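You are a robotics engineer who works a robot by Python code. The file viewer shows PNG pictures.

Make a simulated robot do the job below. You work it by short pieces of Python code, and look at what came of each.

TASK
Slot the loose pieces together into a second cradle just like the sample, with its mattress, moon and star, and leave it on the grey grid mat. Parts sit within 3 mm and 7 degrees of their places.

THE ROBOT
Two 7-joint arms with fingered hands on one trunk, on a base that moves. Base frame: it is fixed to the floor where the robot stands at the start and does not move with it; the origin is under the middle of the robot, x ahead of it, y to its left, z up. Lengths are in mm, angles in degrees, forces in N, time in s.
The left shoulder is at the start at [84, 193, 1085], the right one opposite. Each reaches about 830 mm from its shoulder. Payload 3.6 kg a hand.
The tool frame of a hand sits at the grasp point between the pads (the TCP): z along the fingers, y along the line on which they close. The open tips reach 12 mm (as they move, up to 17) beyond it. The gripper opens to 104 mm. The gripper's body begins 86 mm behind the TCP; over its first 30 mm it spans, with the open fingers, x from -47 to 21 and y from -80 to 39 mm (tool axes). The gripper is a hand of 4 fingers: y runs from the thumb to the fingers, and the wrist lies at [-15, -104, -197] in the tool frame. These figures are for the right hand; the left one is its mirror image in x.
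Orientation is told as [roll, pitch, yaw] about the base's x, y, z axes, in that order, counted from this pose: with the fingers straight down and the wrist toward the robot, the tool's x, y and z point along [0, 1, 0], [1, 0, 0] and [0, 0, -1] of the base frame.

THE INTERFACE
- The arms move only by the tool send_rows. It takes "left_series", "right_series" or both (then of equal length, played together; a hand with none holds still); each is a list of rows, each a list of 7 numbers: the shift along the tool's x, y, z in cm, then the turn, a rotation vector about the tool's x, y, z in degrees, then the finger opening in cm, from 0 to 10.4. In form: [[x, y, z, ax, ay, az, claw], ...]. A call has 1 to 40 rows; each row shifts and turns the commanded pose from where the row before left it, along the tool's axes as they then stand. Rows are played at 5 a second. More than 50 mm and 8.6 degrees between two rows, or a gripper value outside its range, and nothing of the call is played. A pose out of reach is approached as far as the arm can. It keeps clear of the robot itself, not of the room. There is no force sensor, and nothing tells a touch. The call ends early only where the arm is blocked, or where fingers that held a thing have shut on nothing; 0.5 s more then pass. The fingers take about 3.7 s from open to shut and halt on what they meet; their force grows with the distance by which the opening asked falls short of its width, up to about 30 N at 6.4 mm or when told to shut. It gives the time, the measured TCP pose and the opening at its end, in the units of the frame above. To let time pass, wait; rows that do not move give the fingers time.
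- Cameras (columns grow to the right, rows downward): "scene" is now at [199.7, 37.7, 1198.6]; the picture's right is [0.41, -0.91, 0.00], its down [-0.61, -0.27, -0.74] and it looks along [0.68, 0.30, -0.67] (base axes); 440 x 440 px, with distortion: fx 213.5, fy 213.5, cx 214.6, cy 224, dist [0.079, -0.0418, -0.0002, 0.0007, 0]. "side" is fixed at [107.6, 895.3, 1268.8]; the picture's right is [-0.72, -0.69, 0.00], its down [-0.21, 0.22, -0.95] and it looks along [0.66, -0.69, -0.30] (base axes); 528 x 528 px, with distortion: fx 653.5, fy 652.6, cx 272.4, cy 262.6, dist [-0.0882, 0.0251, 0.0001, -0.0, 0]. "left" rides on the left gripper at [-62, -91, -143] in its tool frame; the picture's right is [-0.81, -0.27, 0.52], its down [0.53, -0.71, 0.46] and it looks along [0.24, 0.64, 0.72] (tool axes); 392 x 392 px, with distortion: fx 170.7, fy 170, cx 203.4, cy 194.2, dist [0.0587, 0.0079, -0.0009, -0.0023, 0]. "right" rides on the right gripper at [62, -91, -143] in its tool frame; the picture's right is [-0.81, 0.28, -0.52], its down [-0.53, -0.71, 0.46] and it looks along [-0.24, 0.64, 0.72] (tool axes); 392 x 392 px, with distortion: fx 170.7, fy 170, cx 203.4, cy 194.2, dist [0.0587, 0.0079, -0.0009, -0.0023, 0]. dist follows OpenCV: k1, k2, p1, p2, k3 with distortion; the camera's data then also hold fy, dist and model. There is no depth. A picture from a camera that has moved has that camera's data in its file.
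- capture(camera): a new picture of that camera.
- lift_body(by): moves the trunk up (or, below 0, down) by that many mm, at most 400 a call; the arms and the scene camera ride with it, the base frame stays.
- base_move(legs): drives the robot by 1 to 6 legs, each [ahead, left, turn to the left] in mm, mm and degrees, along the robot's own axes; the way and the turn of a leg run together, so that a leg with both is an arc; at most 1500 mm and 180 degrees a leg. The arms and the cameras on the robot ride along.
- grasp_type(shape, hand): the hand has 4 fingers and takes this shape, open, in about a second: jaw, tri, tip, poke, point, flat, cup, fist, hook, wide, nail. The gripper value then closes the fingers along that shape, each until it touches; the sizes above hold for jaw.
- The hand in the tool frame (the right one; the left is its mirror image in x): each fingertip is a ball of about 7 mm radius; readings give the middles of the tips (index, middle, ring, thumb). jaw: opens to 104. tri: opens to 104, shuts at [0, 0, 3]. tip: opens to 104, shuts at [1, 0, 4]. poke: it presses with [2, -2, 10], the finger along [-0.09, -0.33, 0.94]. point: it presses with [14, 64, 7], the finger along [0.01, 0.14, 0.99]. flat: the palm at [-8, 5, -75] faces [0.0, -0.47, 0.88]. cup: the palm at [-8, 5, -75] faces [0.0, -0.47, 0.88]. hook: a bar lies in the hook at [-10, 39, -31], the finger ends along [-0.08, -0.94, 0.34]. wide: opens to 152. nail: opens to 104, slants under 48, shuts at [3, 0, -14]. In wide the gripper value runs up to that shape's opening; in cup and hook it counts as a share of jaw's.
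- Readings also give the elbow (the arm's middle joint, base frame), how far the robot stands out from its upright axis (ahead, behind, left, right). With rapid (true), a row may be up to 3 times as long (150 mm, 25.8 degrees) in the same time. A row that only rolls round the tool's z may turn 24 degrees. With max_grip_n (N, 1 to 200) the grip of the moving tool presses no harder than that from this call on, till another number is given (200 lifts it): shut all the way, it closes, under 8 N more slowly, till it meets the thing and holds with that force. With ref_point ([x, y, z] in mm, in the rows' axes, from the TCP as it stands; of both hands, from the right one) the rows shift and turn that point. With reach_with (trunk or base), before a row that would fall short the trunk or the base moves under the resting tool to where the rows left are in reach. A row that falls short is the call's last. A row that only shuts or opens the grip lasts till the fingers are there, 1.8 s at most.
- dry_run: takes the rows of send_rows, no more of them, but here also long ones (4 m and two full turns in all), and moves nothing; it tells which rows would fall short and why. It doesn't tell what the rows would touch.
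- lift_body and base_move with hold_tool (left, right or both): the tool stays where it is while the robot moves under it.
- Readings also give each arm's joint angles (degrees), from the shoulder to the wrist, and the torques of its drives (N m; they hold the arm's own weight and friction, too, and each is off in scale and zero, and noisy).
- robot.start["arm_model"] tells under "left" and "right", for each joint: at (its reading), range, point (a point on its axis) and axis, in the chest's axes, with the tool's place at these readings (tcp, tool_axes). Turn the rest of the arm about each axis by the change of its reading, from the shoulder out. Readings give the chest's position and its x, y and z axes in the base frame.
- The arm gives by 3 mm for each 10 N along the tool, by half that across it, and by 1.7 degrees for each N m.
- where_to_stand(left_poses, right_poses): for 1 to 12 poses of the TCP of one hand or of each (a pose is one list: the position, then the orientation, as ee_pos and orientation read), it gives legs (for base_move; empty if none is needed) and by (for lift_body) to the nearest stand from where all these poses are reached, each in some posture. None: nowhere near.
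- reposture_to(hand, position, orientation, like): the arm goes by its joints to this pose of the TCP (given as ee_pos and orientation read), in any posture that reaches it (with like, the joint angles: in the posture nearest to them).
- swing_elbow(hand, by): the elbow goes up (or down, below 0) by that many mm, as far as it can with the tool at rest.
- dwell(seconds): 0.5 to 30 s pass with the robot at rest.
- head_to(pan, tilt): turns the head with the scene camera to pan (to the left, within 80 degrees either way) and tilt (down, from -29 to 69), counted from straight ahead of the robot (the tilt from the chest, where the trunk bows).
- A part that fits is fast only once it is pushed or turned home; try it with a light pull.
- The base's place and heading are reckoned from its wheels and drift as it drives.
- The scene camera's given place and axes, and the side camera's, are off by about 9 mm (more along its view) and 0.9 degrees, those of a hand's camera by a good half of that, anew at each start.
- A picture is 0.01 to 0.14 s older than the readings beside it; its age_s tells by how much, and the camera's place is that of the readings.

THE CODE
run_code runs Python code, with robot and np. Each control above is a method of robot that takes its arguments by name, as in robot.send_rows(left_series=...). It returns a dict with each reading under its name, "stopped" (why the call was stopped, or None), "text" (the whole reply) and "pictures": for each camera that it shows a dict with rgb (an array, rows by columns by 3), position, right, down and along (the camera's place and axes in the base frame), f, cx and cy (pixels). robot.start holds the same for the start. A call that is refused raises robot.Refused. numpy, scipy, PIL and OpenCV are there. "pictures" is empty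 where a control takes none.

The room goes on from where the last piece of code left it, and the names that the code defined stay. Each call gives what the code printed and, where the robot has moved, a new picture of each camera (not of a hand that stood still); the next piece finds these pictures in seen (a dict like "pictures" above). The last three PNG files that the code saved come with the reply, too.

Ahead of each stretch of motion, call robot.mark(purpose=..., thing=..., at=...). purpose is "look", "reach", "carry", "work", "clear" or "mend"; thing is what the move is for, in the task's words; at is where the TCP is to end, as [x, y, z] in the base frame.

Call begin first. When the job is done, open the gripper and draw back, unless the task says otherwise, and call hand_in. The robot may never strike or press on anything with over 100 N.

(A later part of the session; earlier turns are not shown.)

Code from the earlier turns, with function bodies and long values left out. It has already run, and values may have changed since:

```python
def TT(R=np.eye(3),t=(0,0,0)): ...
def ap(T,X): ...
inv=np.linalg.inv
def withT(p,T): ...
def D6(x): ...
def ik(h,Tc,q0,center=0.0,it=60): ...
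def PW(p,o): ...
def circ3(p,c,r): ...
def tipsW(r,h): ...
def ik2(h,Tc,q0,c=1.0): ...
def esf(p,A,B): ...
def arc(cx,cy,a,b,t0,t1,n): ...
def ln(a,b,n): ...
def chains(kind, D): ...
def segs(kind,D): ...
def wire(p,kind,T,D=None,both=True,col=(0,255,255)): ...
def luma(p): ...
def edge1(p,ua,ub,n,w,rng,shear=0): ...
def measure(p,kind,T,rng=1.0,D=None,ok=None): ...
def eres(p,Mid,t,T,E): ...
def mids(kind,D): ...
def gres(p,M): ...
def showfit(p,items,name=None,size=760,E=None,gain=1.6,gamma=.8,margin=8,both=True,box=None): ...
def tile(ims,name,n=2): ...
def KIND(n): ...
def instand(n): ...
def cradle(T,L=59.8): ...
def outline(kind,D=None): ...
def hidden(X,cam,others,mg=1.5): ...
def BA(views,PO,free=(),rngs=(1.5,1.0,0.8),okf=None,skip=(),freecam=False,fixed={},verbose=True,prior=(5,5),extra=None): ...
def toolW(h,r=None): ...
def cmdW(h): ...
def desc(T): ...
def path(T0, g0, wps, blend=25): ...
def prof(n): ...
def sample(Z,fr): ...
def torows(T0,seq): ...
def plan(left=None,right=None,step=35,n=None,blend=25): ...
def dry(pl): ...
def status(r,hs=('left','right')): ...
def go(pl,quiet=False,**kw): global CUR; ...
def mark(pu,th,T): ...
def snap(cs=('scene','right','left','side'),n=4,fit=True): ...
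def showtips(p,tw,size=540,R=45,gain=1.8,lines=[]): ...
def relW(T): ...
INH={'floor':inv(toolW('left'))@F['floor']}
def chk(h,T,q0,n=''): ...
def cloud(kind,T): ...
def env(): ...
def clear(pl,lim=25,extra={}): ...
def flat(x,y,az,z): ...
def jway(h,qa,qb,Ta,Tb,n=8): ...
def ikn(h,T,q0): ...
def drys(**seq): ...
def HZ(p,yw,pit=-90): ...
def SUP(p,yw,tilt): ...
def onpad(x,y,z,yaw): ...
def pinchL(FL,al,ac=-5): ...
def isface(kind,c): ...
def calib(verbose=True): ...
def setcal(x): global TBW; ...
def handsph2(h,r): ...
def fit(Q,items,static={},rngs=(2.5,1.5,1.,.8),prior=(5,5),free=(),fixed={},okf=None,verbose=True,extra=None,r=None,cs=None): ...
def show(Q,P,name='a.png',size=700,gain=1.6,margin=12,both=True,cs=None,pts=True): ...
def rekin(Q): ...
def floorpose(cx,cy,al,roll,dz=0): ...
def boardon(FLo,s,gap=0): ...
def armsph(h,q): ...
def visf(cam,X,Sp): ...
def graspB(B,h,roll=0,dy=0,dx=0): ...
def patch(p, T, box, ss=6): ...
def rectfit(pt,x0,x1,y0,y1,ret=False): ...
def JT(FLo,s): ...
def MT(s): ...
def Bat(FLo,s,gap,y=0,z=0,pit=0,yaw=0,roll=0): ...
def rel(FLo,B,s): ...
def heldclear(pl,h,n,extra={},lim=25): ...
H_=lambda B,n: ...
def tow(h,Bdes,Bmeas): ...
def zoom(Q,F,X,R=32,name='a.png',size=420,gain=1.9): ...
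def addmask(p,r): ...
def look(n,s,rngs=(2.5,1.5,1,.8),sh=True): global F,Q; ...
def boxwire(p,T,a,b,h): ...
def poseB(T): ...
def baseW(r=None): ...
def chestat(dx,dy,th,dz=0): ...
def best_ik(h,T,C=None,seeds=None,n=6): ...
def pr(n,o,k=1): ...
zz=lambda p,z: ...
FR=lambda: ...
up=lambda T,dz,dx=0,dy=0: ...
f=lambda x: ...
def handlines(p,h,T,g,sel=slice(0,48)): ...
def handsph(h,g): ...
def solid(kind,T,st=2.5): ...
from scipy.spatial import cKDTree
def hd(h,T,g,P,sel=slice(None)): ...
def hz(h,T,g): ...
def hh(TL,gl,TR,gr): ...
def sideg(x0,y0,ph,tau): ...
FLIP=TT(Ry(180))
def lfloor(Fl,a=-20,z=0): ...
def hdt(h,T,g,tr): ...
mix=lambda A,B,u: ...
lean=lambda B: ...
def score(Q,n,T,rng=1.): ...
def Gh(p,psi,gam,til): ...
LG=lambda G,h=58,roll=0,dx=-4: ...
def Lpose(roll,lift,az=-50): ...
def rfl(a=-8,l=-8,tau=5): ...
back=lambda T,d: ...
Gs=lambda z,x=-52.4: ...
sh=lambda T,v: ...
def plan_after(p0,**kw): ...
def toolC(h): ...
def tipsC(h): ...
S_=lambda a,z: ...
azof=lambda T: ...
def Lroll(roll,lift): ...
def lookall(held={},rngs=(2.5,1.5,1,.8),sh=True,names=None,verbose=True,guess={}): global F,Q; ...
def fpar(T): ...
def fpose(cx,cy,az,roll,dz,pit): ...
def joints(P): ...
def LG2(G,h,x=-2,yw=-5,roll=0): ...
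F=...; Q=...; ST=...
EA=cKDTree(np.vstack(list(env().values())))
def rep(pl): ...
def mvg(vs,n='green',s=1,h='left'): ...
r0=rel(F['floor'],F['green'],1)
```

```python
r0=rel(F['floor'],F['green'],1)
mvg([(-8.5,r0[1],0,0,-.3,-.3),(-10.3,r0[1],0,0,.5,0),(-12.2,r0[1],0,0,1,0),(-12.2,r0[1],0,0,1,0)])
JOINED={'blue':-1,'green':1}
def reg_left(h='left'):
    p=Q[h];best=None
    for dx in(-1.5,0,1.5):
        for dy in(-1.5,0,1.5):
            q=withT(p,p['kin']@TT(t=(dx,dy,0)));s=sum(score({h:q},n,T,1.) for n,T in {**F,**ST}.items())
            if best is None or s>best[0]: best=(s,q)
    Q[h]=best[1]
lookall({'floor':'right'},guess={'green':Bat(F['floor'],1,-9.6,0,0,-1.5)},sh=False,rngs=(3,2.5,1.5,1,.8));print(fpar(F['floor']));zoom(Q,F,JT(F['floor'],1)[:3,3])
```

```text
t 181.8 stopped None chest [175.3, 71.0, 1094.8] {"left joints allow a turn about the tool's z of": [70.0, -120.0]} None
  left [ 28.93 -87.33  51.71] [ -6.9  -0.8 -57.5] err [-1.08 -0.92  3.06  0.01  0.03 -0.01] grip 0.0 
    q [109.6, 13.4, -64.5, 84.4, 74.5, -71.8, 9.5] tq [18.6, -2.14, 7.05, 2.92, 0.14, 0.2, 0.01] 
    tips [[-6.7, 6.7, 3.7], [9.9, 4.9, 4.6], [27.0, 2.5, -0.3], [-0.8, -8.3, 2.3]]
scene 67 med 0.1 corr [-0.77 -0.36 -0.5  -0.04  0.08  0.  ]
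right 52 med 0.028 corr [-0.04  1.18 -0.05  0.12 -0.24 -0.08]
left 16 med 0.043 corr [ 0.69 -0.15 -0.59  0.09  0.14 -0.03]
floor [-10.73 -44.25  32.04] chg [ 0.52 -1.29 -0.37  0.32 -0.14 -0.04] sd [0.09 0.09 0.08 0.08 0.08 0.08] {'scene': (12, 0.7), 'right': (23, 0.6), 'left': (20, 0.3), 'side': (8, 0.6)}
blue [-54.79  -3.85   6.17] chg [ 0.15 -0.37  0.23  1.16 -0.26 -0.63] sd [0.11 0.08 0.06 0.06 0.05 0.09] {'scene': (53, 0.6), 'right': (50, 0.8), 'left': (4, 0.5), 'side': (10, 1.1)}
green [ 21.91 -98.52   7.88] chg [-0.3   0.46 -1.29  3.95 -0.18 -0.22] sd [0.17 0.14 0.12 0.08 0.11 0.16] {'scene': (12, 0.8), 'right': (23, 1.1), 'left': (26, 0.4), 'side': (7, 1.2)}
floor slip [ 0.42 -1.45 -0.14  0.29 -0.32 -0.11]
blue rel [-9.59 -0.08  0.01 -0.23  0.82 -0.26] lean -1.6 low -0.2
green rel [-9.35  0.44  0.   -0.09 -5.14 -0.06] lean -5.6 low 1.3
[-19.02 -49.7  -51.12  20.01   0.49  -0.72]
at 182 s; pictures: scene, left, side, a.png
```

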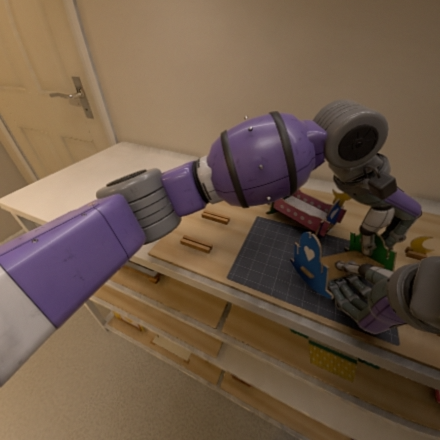

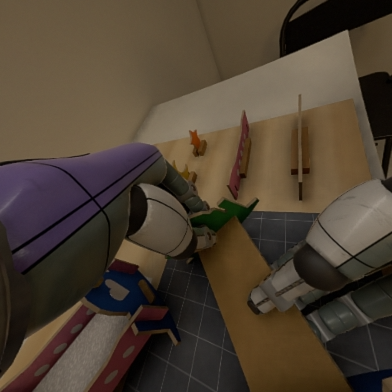

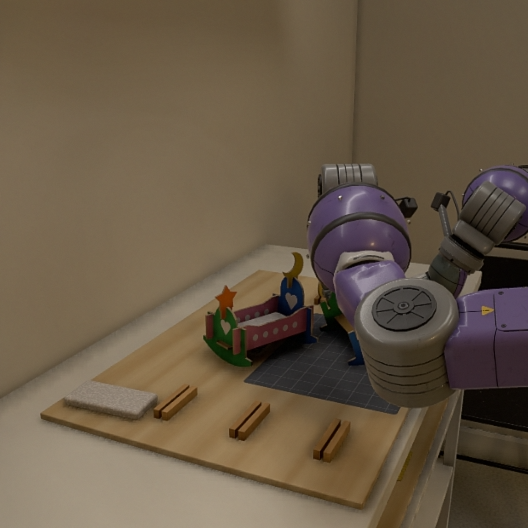

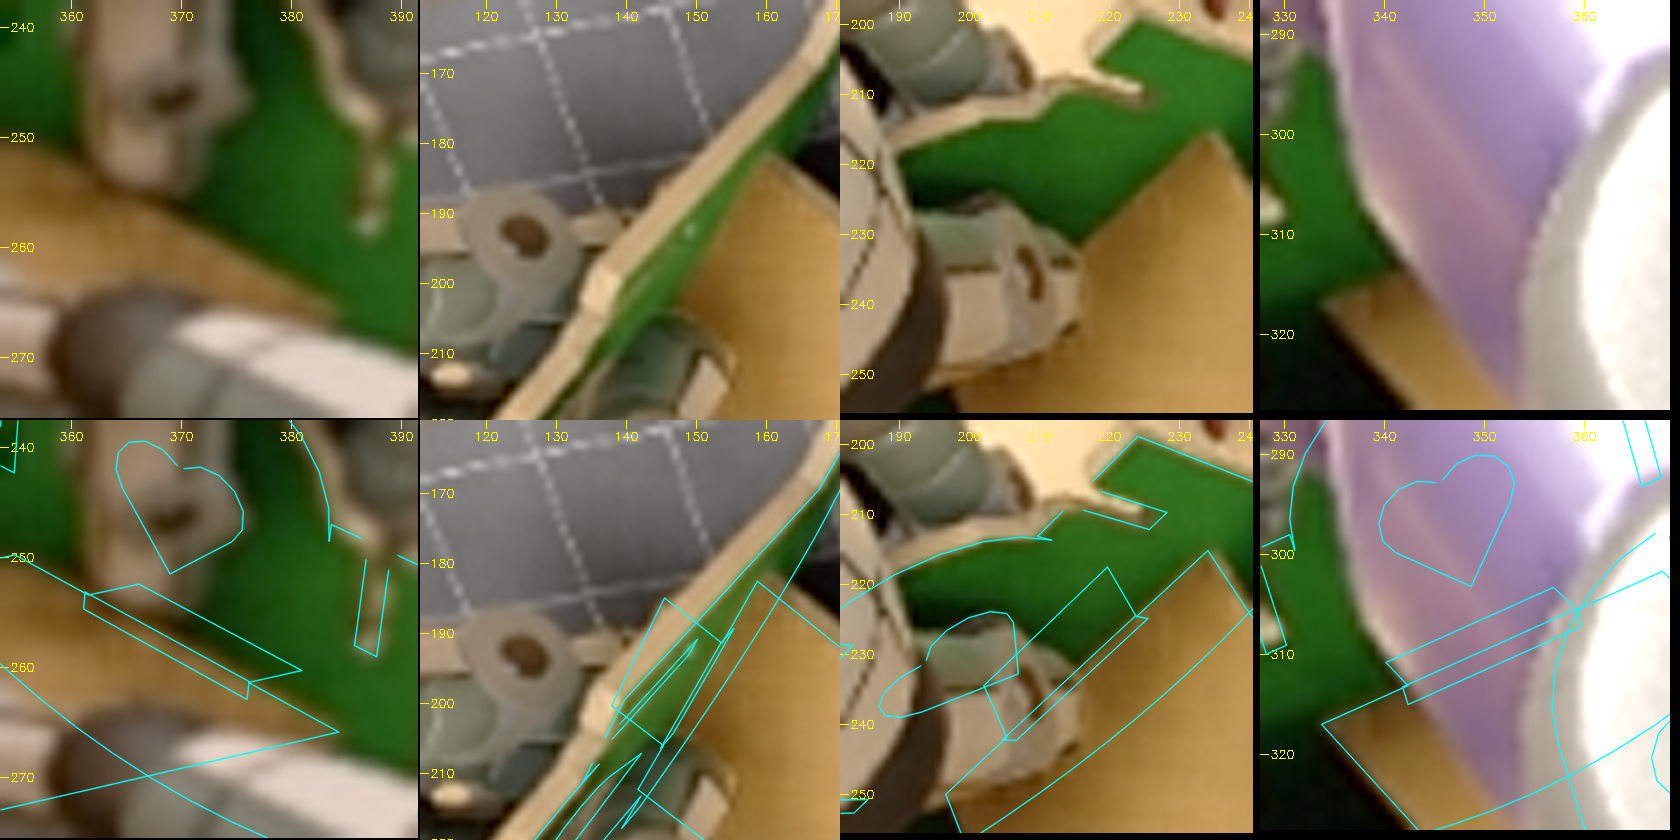

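```python
r0=rel(F['floor'],F['green'],1)
mvg([(r0[0],r0[1],0,0,p_,0) for p_ in(-3.5,-1.5,0,0)])
lookall({'floor':'right'},guess={'green':Bat(F['floor'],1,-9.6,0,0,-1.)},sh=False,rngs=(3,2.5,1.5,1,.8),verbose=False);print(fpar(F['floor']));zoom(Q,F,JT(F['floor'],1)[:3,3])
```

```text
t 182.8 stopped None chest [175.5, 70.7, 1094.8] {"left joints allow a turn about the tool's z of": [50.0, -110.0]} None
  left [ 30.6  -89.52  52.71] [ -7.5   4.2 -59. ] err [-1.09  0.02  1.93  0.16 -0.08 -0.25] grip 0.0 
    q [112.0, 9.8, -65.2, 77.9, 77.5, -76.0, 6.3] tq [18.86, -1.51, 7.13, 3.53, 0.03, 0.24, 0.15] 
    tips [[-6.7, 6.7, 3.7], [9.9, 4.9, 4.6], [27.0, 2.5, -0.3], [-0.8, -8.3, 2.3]]
scene 67 med 0.092 corr [-0.8  -0.25 -0.33 -0.03  0.08 -0.01]
right 52 med 0.035 corr [ 0.2   1.02  0.06  0.07 -0.31 -0.11]
left 20 med 0.023 corr [ 1.61  0.15 -0.05  0.08  0.05  0.06]
floor slip [ 0.09  0.01 -0.16  0.02  0.08 -0.26]
blue rel [-9.6   0.1  -0.02 -0.05 -1.01  0.13] lean 0.2 low -0.2
green rel [-9.5   0.34  0.05 -0.07 -0.17  0.11] lean -0.9 low 1.2
[-18.84 -50.15 -51.39  19.96   0.48  -0.77]
at 183 s; pictures: scene, left, side, a.png
```

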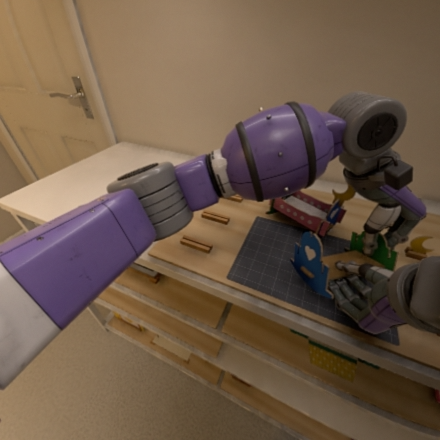

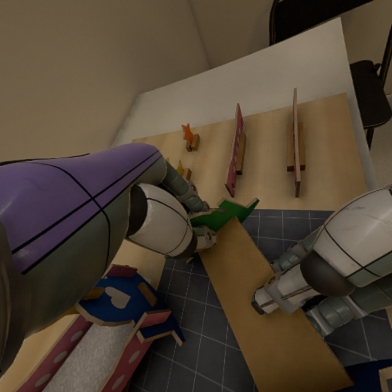

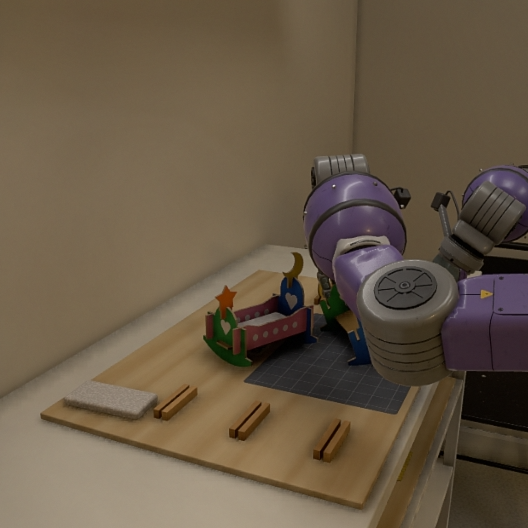

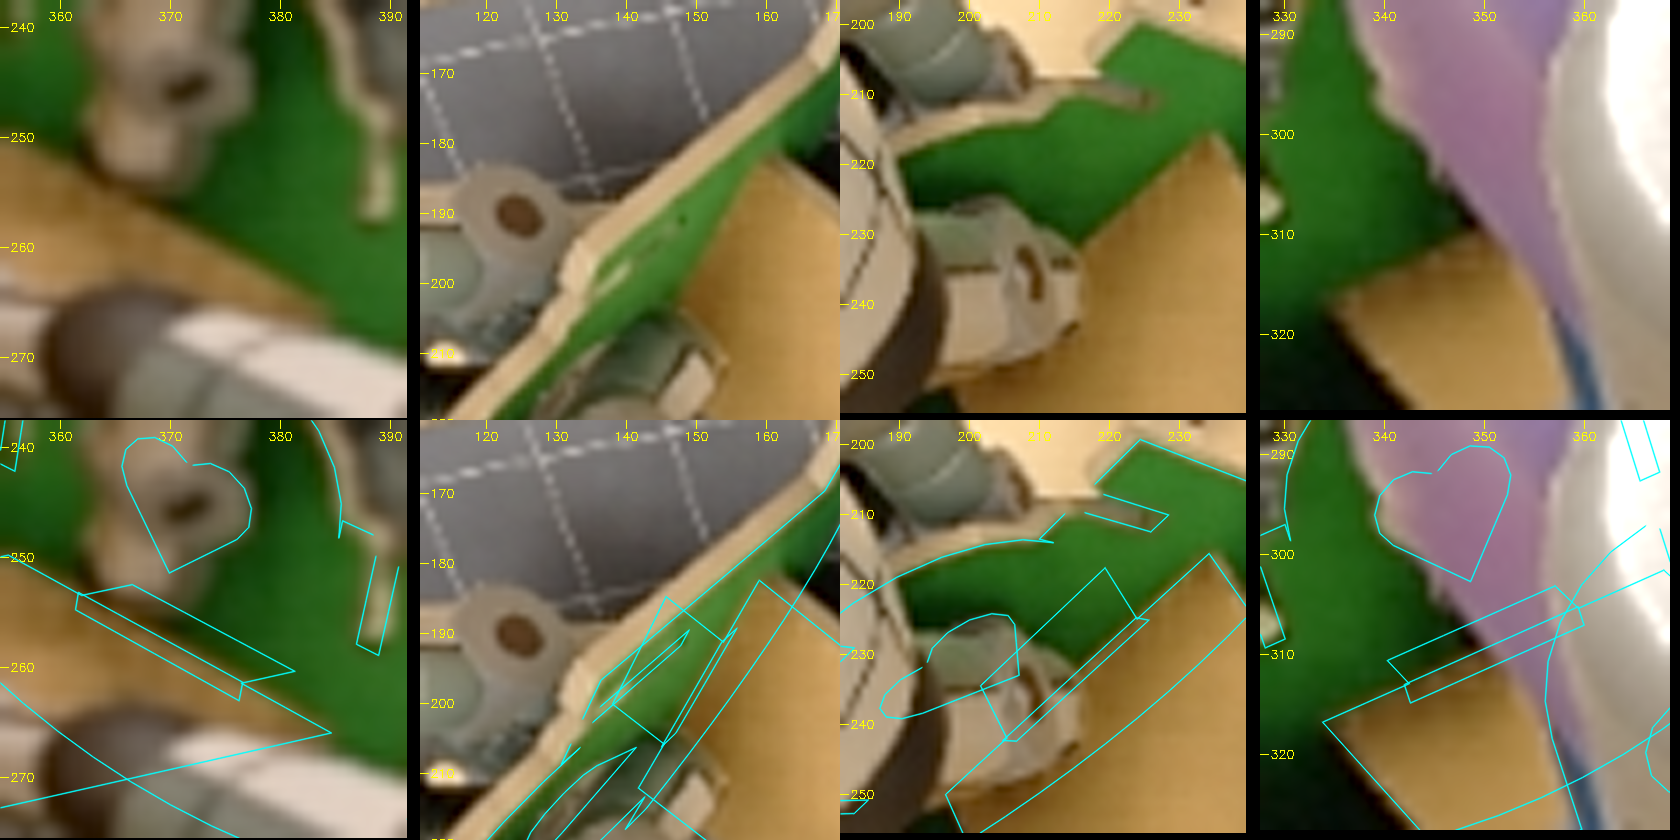

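```python
r0=rel(F['floor'],F['green'],1);CPRESS=cmdW('left')
mvg([(r0[0]+d_,r0[1],0,0,r0[4],0) for d_ in(1.5,3.5,5,5)])
lookall({'floor':'right'},guess={'green':Bat(F['floor'],1,-8.6,0,0,4.)},sh=False,rngs=(3,2.5,1.5,1,.8),verbose=False);print(fpar(F['floor']));zoom(Q,F,JT(F['floor'],1)[:3,3])
```

```text
t 183.8 stopped None chest [175.4, 70.9, 1094.8] {"left joints allow a turn about the tool's z of": [50.0, -110.0]} None
  left [ 33.88 -93.12  51.81] [ -7.5   4.2 -59.6] err [-0.63 -0.09  2.82  0.26 -0.12  0.25] grip 0.2 
    q [112.2, 8.8, -65.1, 76.2, 77.7, -75.9, 5.1] tq [18.97, -2.69, 7.19, 3.2, -0.06, 0.65, 0.13] 
    tips [[-6.9, 5.8, 3.6], [9.9, 4.9, 4.6], [27.0, 2.5, -0.3], [-0.6, -8.3, 3.2]]
scene 68 med 0.108 corr [-0.56 -0.4  -0.24 -0.04  0.07  0.04]
right 52 med 0.053 corr [ 0.13  0.91  0.15  0.05 -0.3  -0.1 ]
left 12 med 0.067 corr [-1.1   0.71 -0.81  0.3   0.04 -0.01]
floor slip [ 0.09 -0.15  0.23  0.2  -0.43 -0.12]
blue rel [-9.2   0.05  0.02 -0.42 -0.06  1.06] lean -0.9 low -0.3
green rel [-9.61 -1.19  0.03 -0.05  6.62 -0.22] lean 4.8 low 2.6
[-18.97 -49.85 -51.25  19.92   0.82  -1.32]
at 184 s; pictures: scene, left, side, a.png
```

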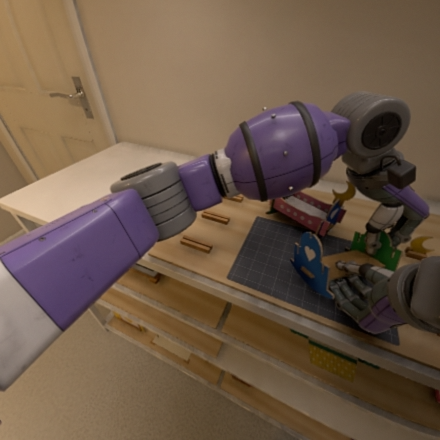

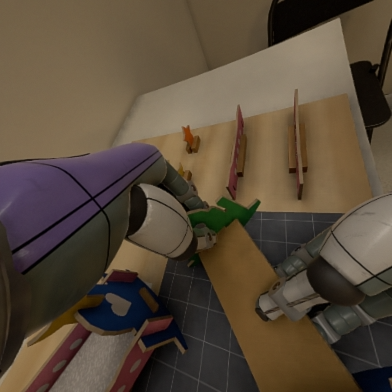

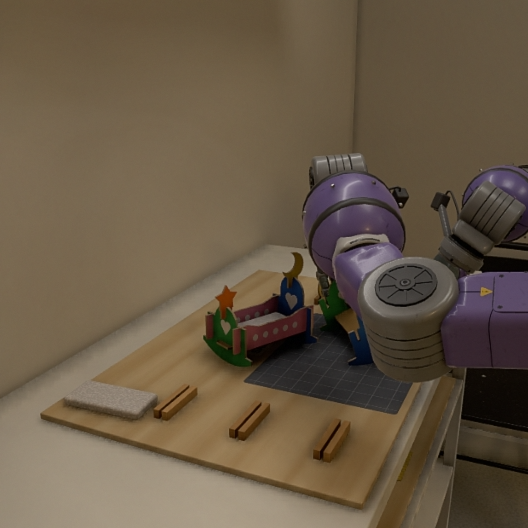

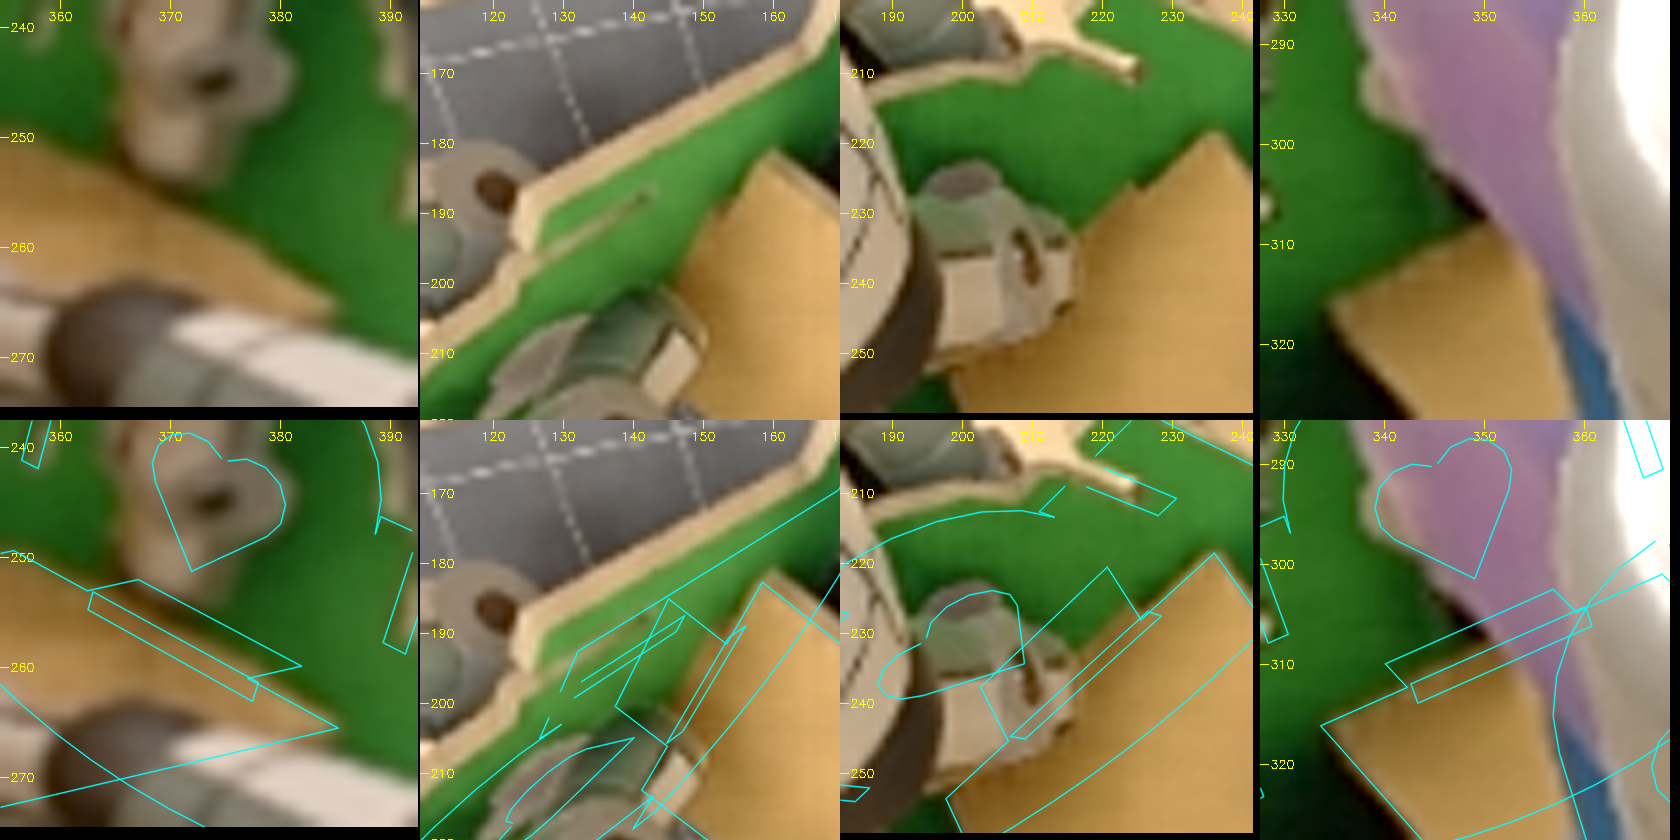

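```python
LOCK=set()
def refit(n,s,gaps,pits,yaws=(0,),ys=(0,),cs=None):
    global F
    q={k:p for k,p in Q.items() if cs is None or k in cs}
    c=sorted([(round(score(q,n,Bat(F['floor'],s,gp,y,0,pi,yw),1.5),1),gp,y,pi,yw) for gp in gaps for pi in pits for yw in yaws for y in ys],reverse=True);print(c[:3])
    g=dict(F);g[n]=Bat(F['floor'],s,c[0][1],c[0][2],0,*c[0][3:]);F=fit(Q,g,static=ST,extra=joints)
    for n,s in JOINED.items(): print(n,'rel',rel(F['floor'],F[n],s),'lean',lean(F[n]),'low',cloud(n,F[n])[:,2].min().round(1))
    print(fpar(F['floor']))
refit('green',1,(-8,-7,-6),(2,4,6,8),(-2,1));zoom(Q,F,JT(F['floor'],1)[:3,3])
```

```text
[(np.float64(71.4), -8, 0, 8, 1), (np.float64(67.1), -7, 0, 8, 1), (np.float64(63.0), -7, 0, 6, 1)]
floor [ -9.93 -45.43  32.4 ] chg [ 0.46 -0.02  0.04 -0.06  0.18  0.17] sd [0.07 0.09 0.09 0.08 0.09 0.08] {'scene': (14, 0.7), 'right': (26, 0.4), 'left': (20, 0.3), 'side': (7, 0.4)}
blue [-54.57  -4.21   5.96] chg [ 0.09  0.05 -0.   -0.04  0.05  0.02] sd [0.14 0.07 0.06 0.06 0.05 0.1 ] {'scene': (53, 0.6), 'right': (51, 0.7), 'left': (3, 0.4), 'side': (13, 0.6)}
green [ 19.42 -96.75   8.06] chg [-0.04 -0.56 -0.68  0.15  0.24  0.35] sd [0.16 0.1  0.09 0.08 0.09 0.14] {'scene': (15, 0.7), 'right': (47, 0.7), 'left': (28, 0.5), 'side': (14, 1.3)}
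blue rel [-8.77 -0.07 -0.16 -0.46  0.08  0.94] lean -0.9 low -0.2
green rel [-7.93  0.05 -0.49 -0.26  7.66  1.1 ] lean 6.5 low 1.4
[-18.52 -50.49 -51.15  19.98   0.86  -1.09]
at 184 s; pictures: a.png
```

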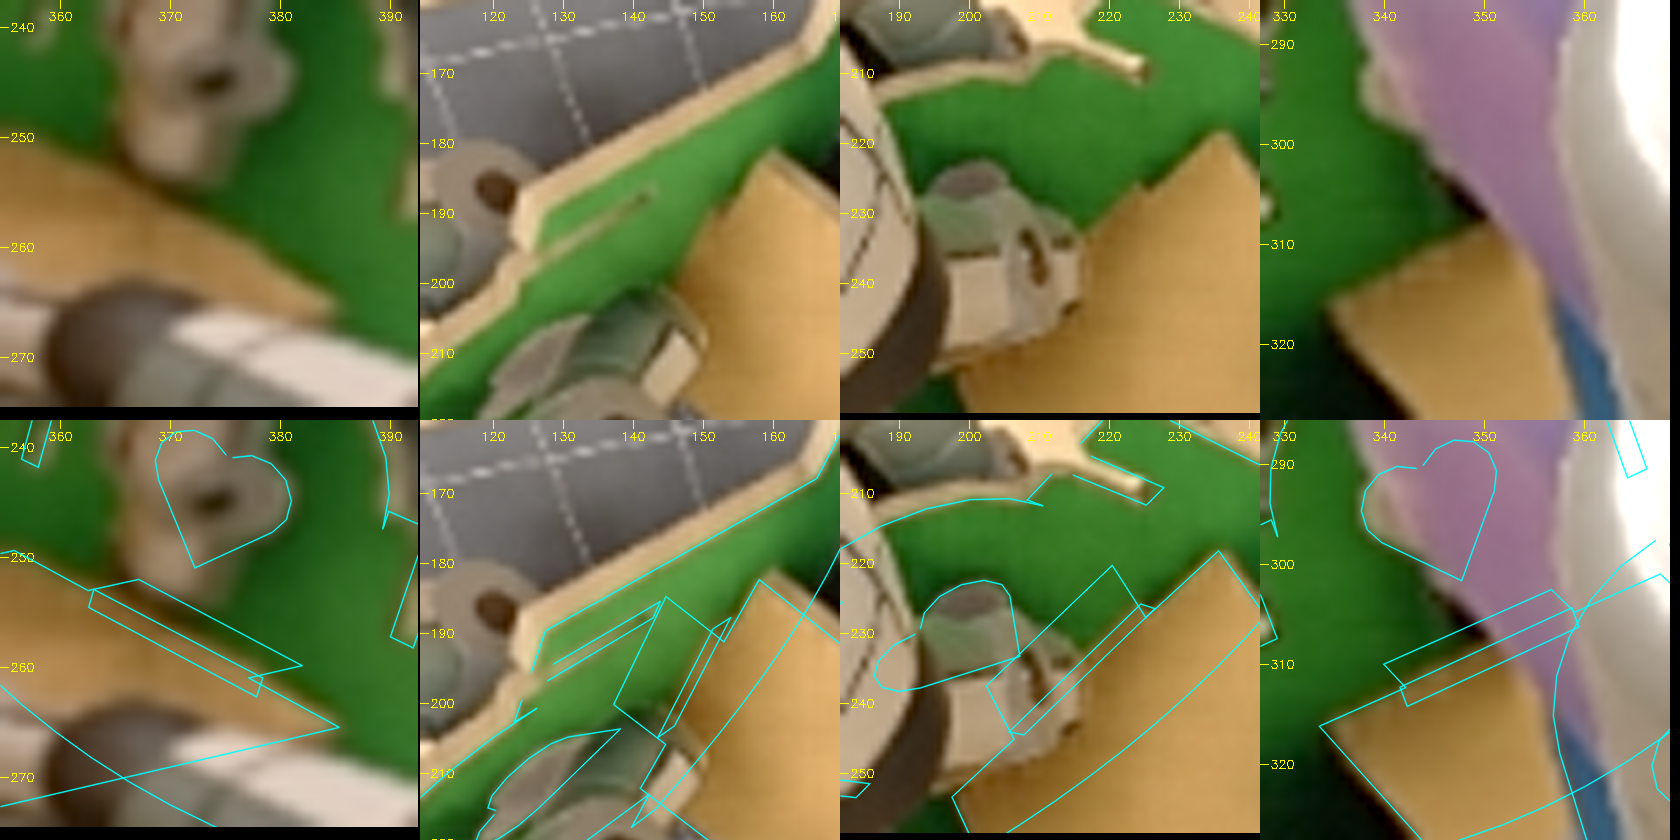

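```python
INH['green']=inv(toolC('left'))@F['green'];INH['floor']=inv(toolC('right'))@F['floor']
fp=fpar(F['floor']);r0=rel(F['floor'],F['green'],1);a_=F['floor'][:3,0]*[1,1,0]
Fd=TT(t=a_*1.1)@fpose(*fp[:4],-.5,.15);Fd=TT(t=(F['floor'][:3,3]+a_*1.1-Fd[:3,3])*[1,1,0])@Fd
v1=np.array([-9.9,r0[1],-.2,0,-1.8,0]);pl={'left':[],'right':[]}
for u,w in((.25,0),(.6,.1),(.9,.3),(1,.6),(1,1),(1,1)):
    T=mix(F['floor'],Fd,w);v=r0*(1-u)+v1*u
    pl['left'].append((tow('left',JT(T,1)@D6(v)@inv(MT(1)),F['green']),1.));pl['right'].append((tow('right',T,F['floor']),1.))
mark('work','green end board',pl['left'][-1][0]);go(pl)
lookall({'floor':'right'},guess={'green':Bat(Fd,1,-9.5,0,0,-2.5)},sh=False,rngs=(3,2.5,1.5,1,.8));print(fpar(F['floor']));zoom(Q,F,JT(F['floor'],1)[:3,3])
```

```text
t 185.1 stopped None chest [175.3, 70.8, 1094.9] {"left joints allow a turn about the tool's z of": [70.0, -130.0], "right joints allow a turn about the tool's z of": [240.0, -80.0]} None
  left [ 31.14 -89.49  50.81] [ -6.   -4.  -57.4] err [-0.83 -0.87  1.86 -0.01  0.1   0.29] grip 0.2 
    q [107.9, 14.7, -64.0, 87.3, 71.9, -68.9, 10.2] tq [18.08, -2.32, 6.76, 2.7, -0.06, 0.38, 0.03] 
    tips [[-6.9, 5.8, 3.6], [9.9, 4.9, 4.6], [27.0, 2.5, -0.3], [-0.6, -8.3, 3.2]]
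  right [-27.43 -48.49  38.11] [  24.9   64.2 -116.5] err [ 0.49 -0.6   0.73 -0.08  0.04 -0.03] grip 0.1 
    q [115.7, 48.5, -83.5, 134.7, -121.1, 80.2, 43.9] tq [12.99, 1.07, 7.94, 0.12, -0.67, -0.34, -0.07] 
    tips [[5.9, 7.2, 3.9], [-11.5, 5.3, 3.5], [-27.7, 2.8, -1.3], [0.7, -7.8, 2.7]]
scene 68 med 0.097 corr [-0.41 -0.4  -0.38 -0.03  0.04  0.04]
right 53 med 0.038 corr [ 0.25  0.21 -1.26  0.06 -0.18  0.02]
floor [ -9.55 -45.66  31.23] chg [-0.98  2.81 -0.    0.22 -0.08 -0.4 ] sd [0.18 0.16 0.12 0.1  0.1  0.16] {'scene': (12, 0.7), 'right': (22, 0.3), 'side': (6, 1.0)}
blue [-54.56  -4.07   6.2 ] chg [-0.01  0.26  0.1  -2.2  -0.33  0.43] sd [0.13 0.07 0.11 0.09 0.05 0.09] {'scene': (59, 0.6), 'right': (52, 0.6), 'side': (12, 0.4)}
green [ 21.32 -98.7    6.07] chg [ 0.05  0.19  1.   -0.55 -0.13 -0.14] sd [0.21 0.13 0.1  0.08 0.08 0.15] {'scene': (14, 0.4), 'right': (46, 0.8), 'left': (8, 0.8), 'side': (9, 0.8)}
floor slip [-1.03  2.73  0.23  0.14 -0.15 -0.45]
blue rel [-9.28  0.27 -0.1   0.06 -0.96  0.62] lean 1.1 low -0.3
green rel [-9.57  0.25 -0.08  0.09 -1.94  0.31] lean -1.7 low -0.3
[-17.25 -51.76 -51.55  19.91  -0.26  -0.01]
at 185 s; pictures: scene, left, side, a.png
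```

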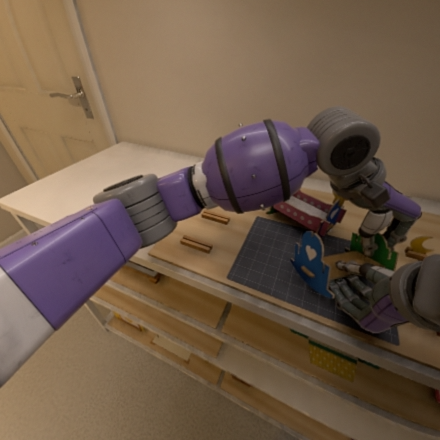

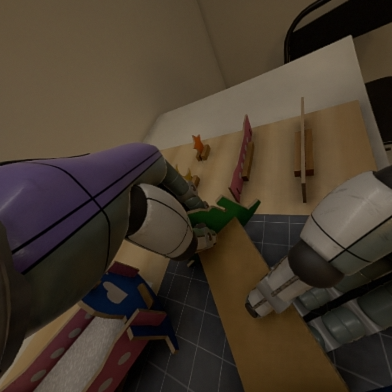

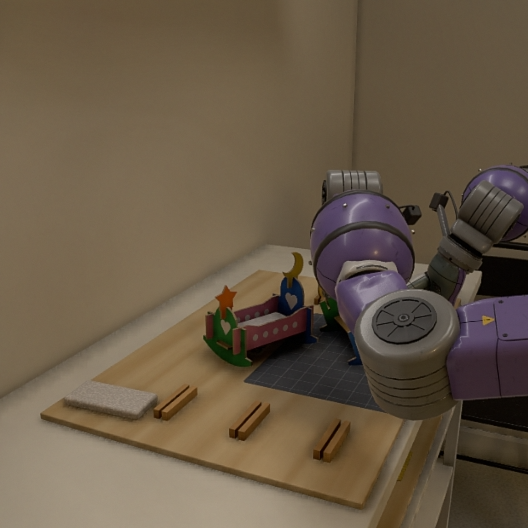

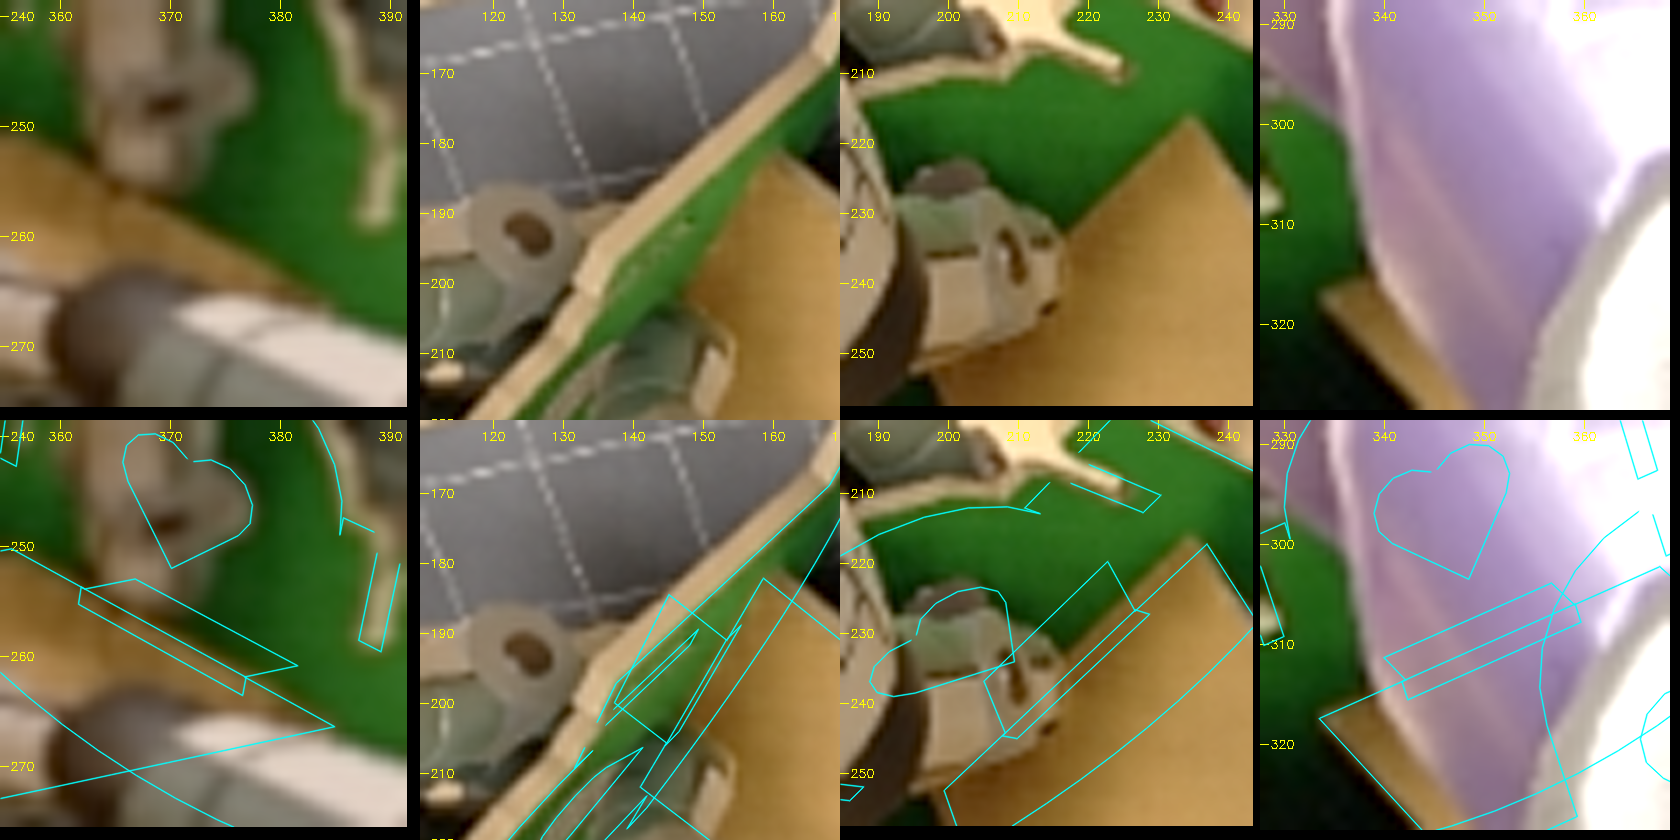

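```python
CL=cmdW('left');mark('clear','green end board',up(CL,60))
go({'left':[(CL,15),(CL,15),(CL,15)]})
lookall({'floor':'right'},sh=False,verbose=False);print(fpar(F['floor']));print(ap(inv(F['green']),tipsC('left')))
for h in(52,60,70):
    res=[]
    for x in np.arange(-14,-2,1.):
        for ro in range(-10,12,2):
            s=handsph('left',1);P=ap(LG2(np.eye(4),h,x=x,yw=-7,roll=ro),s[:,:3])
            dd=np.hypot(np.maximum(30.6-np.abs(P[:,0]),0),np.maximum(P[:,1]-101,0))-s[:,3];res.append((round(dd[:48].min(),1),x,ro))
    print(h,sorted(res,reverse=True)[:4])
```

```text
t 186.9 stopped None chest [175.4, 70.9, 1094.8] {"left joints allow a turn about the tool's z of": [70.0, -130.0]} None
  left [ 31.08 -89.37  50.31] [ -6.   -3.9 -57.4] err [-0.76 -1.04  2.34  0.08  0.1   0.28] grip 13.6 
    q [107.9, 14.7, -64.0, 87.2, 71.9, -68.9, 10.2] tq [18.68, -2.08, 7.74, 3.26, -0.06, 0.65, 0.12] 
    tips [[-5.9, 14.2, 3.6], [11.2, 14.0, 3.7], [27.1, 15.2, 0.2], [0.3, -15.8, 2.8]]
scene 67 med 0.096 corr [-1.05 -0.35 -0.35 -0.04  0.11 -0.  ]
right 50 med 0.039 corr [ 0.3   0.33 -1.21  0.07 -0.18  0.02]
floor slip [-0.13  0.2   0.2   0.59 -0.71  0.55]
blue rel [-9.27  0.12 -0.03 -0.35  0.03  0.43] lean -0.4 low -0.4
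green rel [-9.46  0.21 -0.05  0.01 -0.1  -0.21] lean -0.7 low 0.4
[-17.11 -50.52 -50.8   19.35  -0.03  -0.49]
[[ 11.26  41.14 -12.93]
 [ -5.34  44.85 -14.62]
 [-19.84  51.81 -17.46]
 [  2.02  43.19  16.22]]
52 [(np.float64(-0.2), np.float64(-3.0), 4), (np.float64(-0.2), np.float64(-5.0), 2), (np.float64(-0.3), np.float64(-7.0), 0), (np.float64(-0.4), np.float64(-9.0), -2)]
60 [(np.float64(0.7), np.float64(-4.0), 2), (np.float64(0.7), np.float64(-5.0), 2), (np.float64(0.7), np.float64(-6.0), 0), (np.float64(0.7), np.float64(-8.0), -2)]
70 [(np.float64(2.1), np.float64(-6.0), 0), (np.float64(2.0), np.float64(-7.0), -2), (np.float64(1.8), np.float64(-11.0), -8), (np.float64(1.7), np.float64(-5.0), 2)]
at 187 s; pictures: scene, left, side
```

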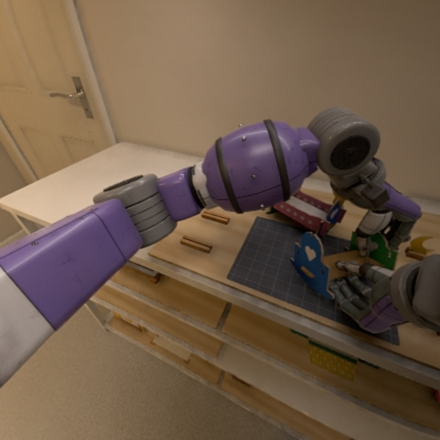

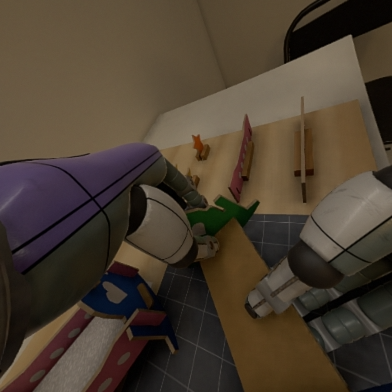

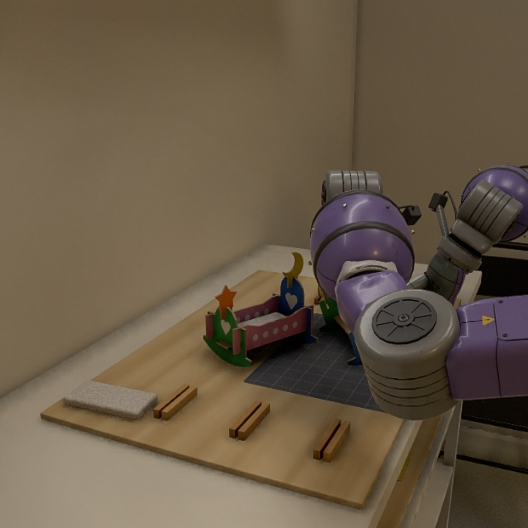

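```python
Tc=toolW('left');er=inv(cmdW('left'))@Tc;GGr=F['green']@FLIP;GB=F['blue']@FLIP
L1=tow('left',LG2(GGr,50,x=-2,yw=-5,roll=12),Tc);L2=tow('left',LG2(GGr,112,x=-2,yw=-4,roll=9),Tc)
L3=LG2(GB,136,x=-8,yw=-7,roll=3)@TT(t=(0,35,0));L4=LG2(GB,126,x=-7,yw=-8.5,roll=1)
p0={'left':[(mix(cmdW('left'),L1,.3),21),(L1,26)]}
pl=plan_after(p0,left=[(L2,27,1.3),(L3,27),(L4,26)],step=35,blend=15)
TFr=cKDTree(np.vstack([solid(KIND(n),T) for n,T in F.items()]))
o=np.array([(hdt('left',T@er,g,TFr),hh(T@er,g,toolC('right'),1)[0],hdt('left',T@er,g,EA)) for T,g in pl['left']+[(LG2(GB,78,x=-7,yw=-8.5,roll=1)@inv(er),15)]]);print(o.T)
d=dry(pl)
if 'every row' in d['text'] and o[1:-1].min()>5:
    mark('reach','blue end board',L4);go(pl);lookall({'floor':'right'});print(fpar(F['floor']));print(ap(inv(F['blue']),tipsC('left')))
```

```text
[[ 7.9 10.7 10.8 10.9 12.6 21.5 34.2 28.2 17.8 18.7 19.5  4.7]
 [33.7 34.2 37.2 44.2 56.8 64.  57.2 56.7 53.  53.4 54.4 24.9]
 [20.8 19.  19.4 23.2 34.7 24.3 20.7 35.8 52.1 62.5 66.5 52.1]]
11 rows: every row is in reach
left fingertips at the last pose, as now bent (base frame): [[585.0, 198.0, 991.0], [595.0, 211.0, 986.0], [606.0, 223.0, 985.0], [566.0, 221.0, 989.0]]
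t 189.5 stopped None chest [176.2, 70.9, 1094.4] {"left joints allow a turn about the tool's z of": [90.0, -180.0]} None
  left [-30.47  19.32 125.81] [-17.5  -3.1 -58.6] err [-1.24 -1.84  1.44  0.08  0.25  0.16] grip 25.7 
    q [107.2, 31.9, -50.9, 101.0, 92.6, -80.1, 10.7] tq [16.48, -0.72, 7.35, 2.14, 0.14, 0.59, 0.0] 
    tips [[-5.8, 20.7, 3.8], [10.2, 19.4, 4.5], [27.7, 21.4, -0.6], [-0.3, -20.8, 3.3]]
scene 67 med 0.103 corr [-0.81 -0.17 -0.43 -0.01  0.09 -0.01]
right 58 med 0.041 corr [ 0.2   0.31 -1.25  0.07 -0.18  0.02]
left 59 med 0.05 corr [ 0.77  0.77  0.02 -0.02 -0.08  0.04]
floor [ -9.07 -45.42  31.06] chg [ 0.28  0.29 -0.26  0.16  0.35  0.21] sd [0.08 0.1  0.09 0.09 0.08 0.11] {'scene': (13, 0.7), 'right': (27, 0.4), 'left': (14, 0.7)}
blue [-54.08  -4.53   5.67] chg [ 0.33  0.05 -0.25 -0.46  0.33 -0.05] sd [0.13 0.08 0.09 0.07 0.05 0.1 ] {'scene': (56, 0.4), 'right': (51, 0.9), 'left': (35, 0.7)}
green [ 22.05 -97.23   5.98] chg [-0.1  -0.47 -0.09 -0.45  0.08  0.03] sd [0.2  0.11 0.09 0.07 0.06 0.16] {'scene': (37, 0.4), 'right': (48, 0.9), 'left': (14, 0.5), 'side': (11, 0.9)}
floor slip [ 0.23  0.19 -0.05  0.12  0.24  0.16]
blue rel [-9.26  0.27 -0.1  -0.31 -0.17  0.6 ] lean 0.2 low -0.2
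green rel [-9.63  0.18 -0.07 -0.11  0.08 -0.29] lean -0.2 low -0.1
[-16.56 -51.23 -50.73  19.26  -0.13  -0.18]
[[ 16.2  119.71 -15.32]
 [  0.18 119.41 -16.52]
 [-16.67 124.96 -21.16]
 [  4.33 120.07  24.83]]
at 189 s; pictures: scene, left, side, a.png
```

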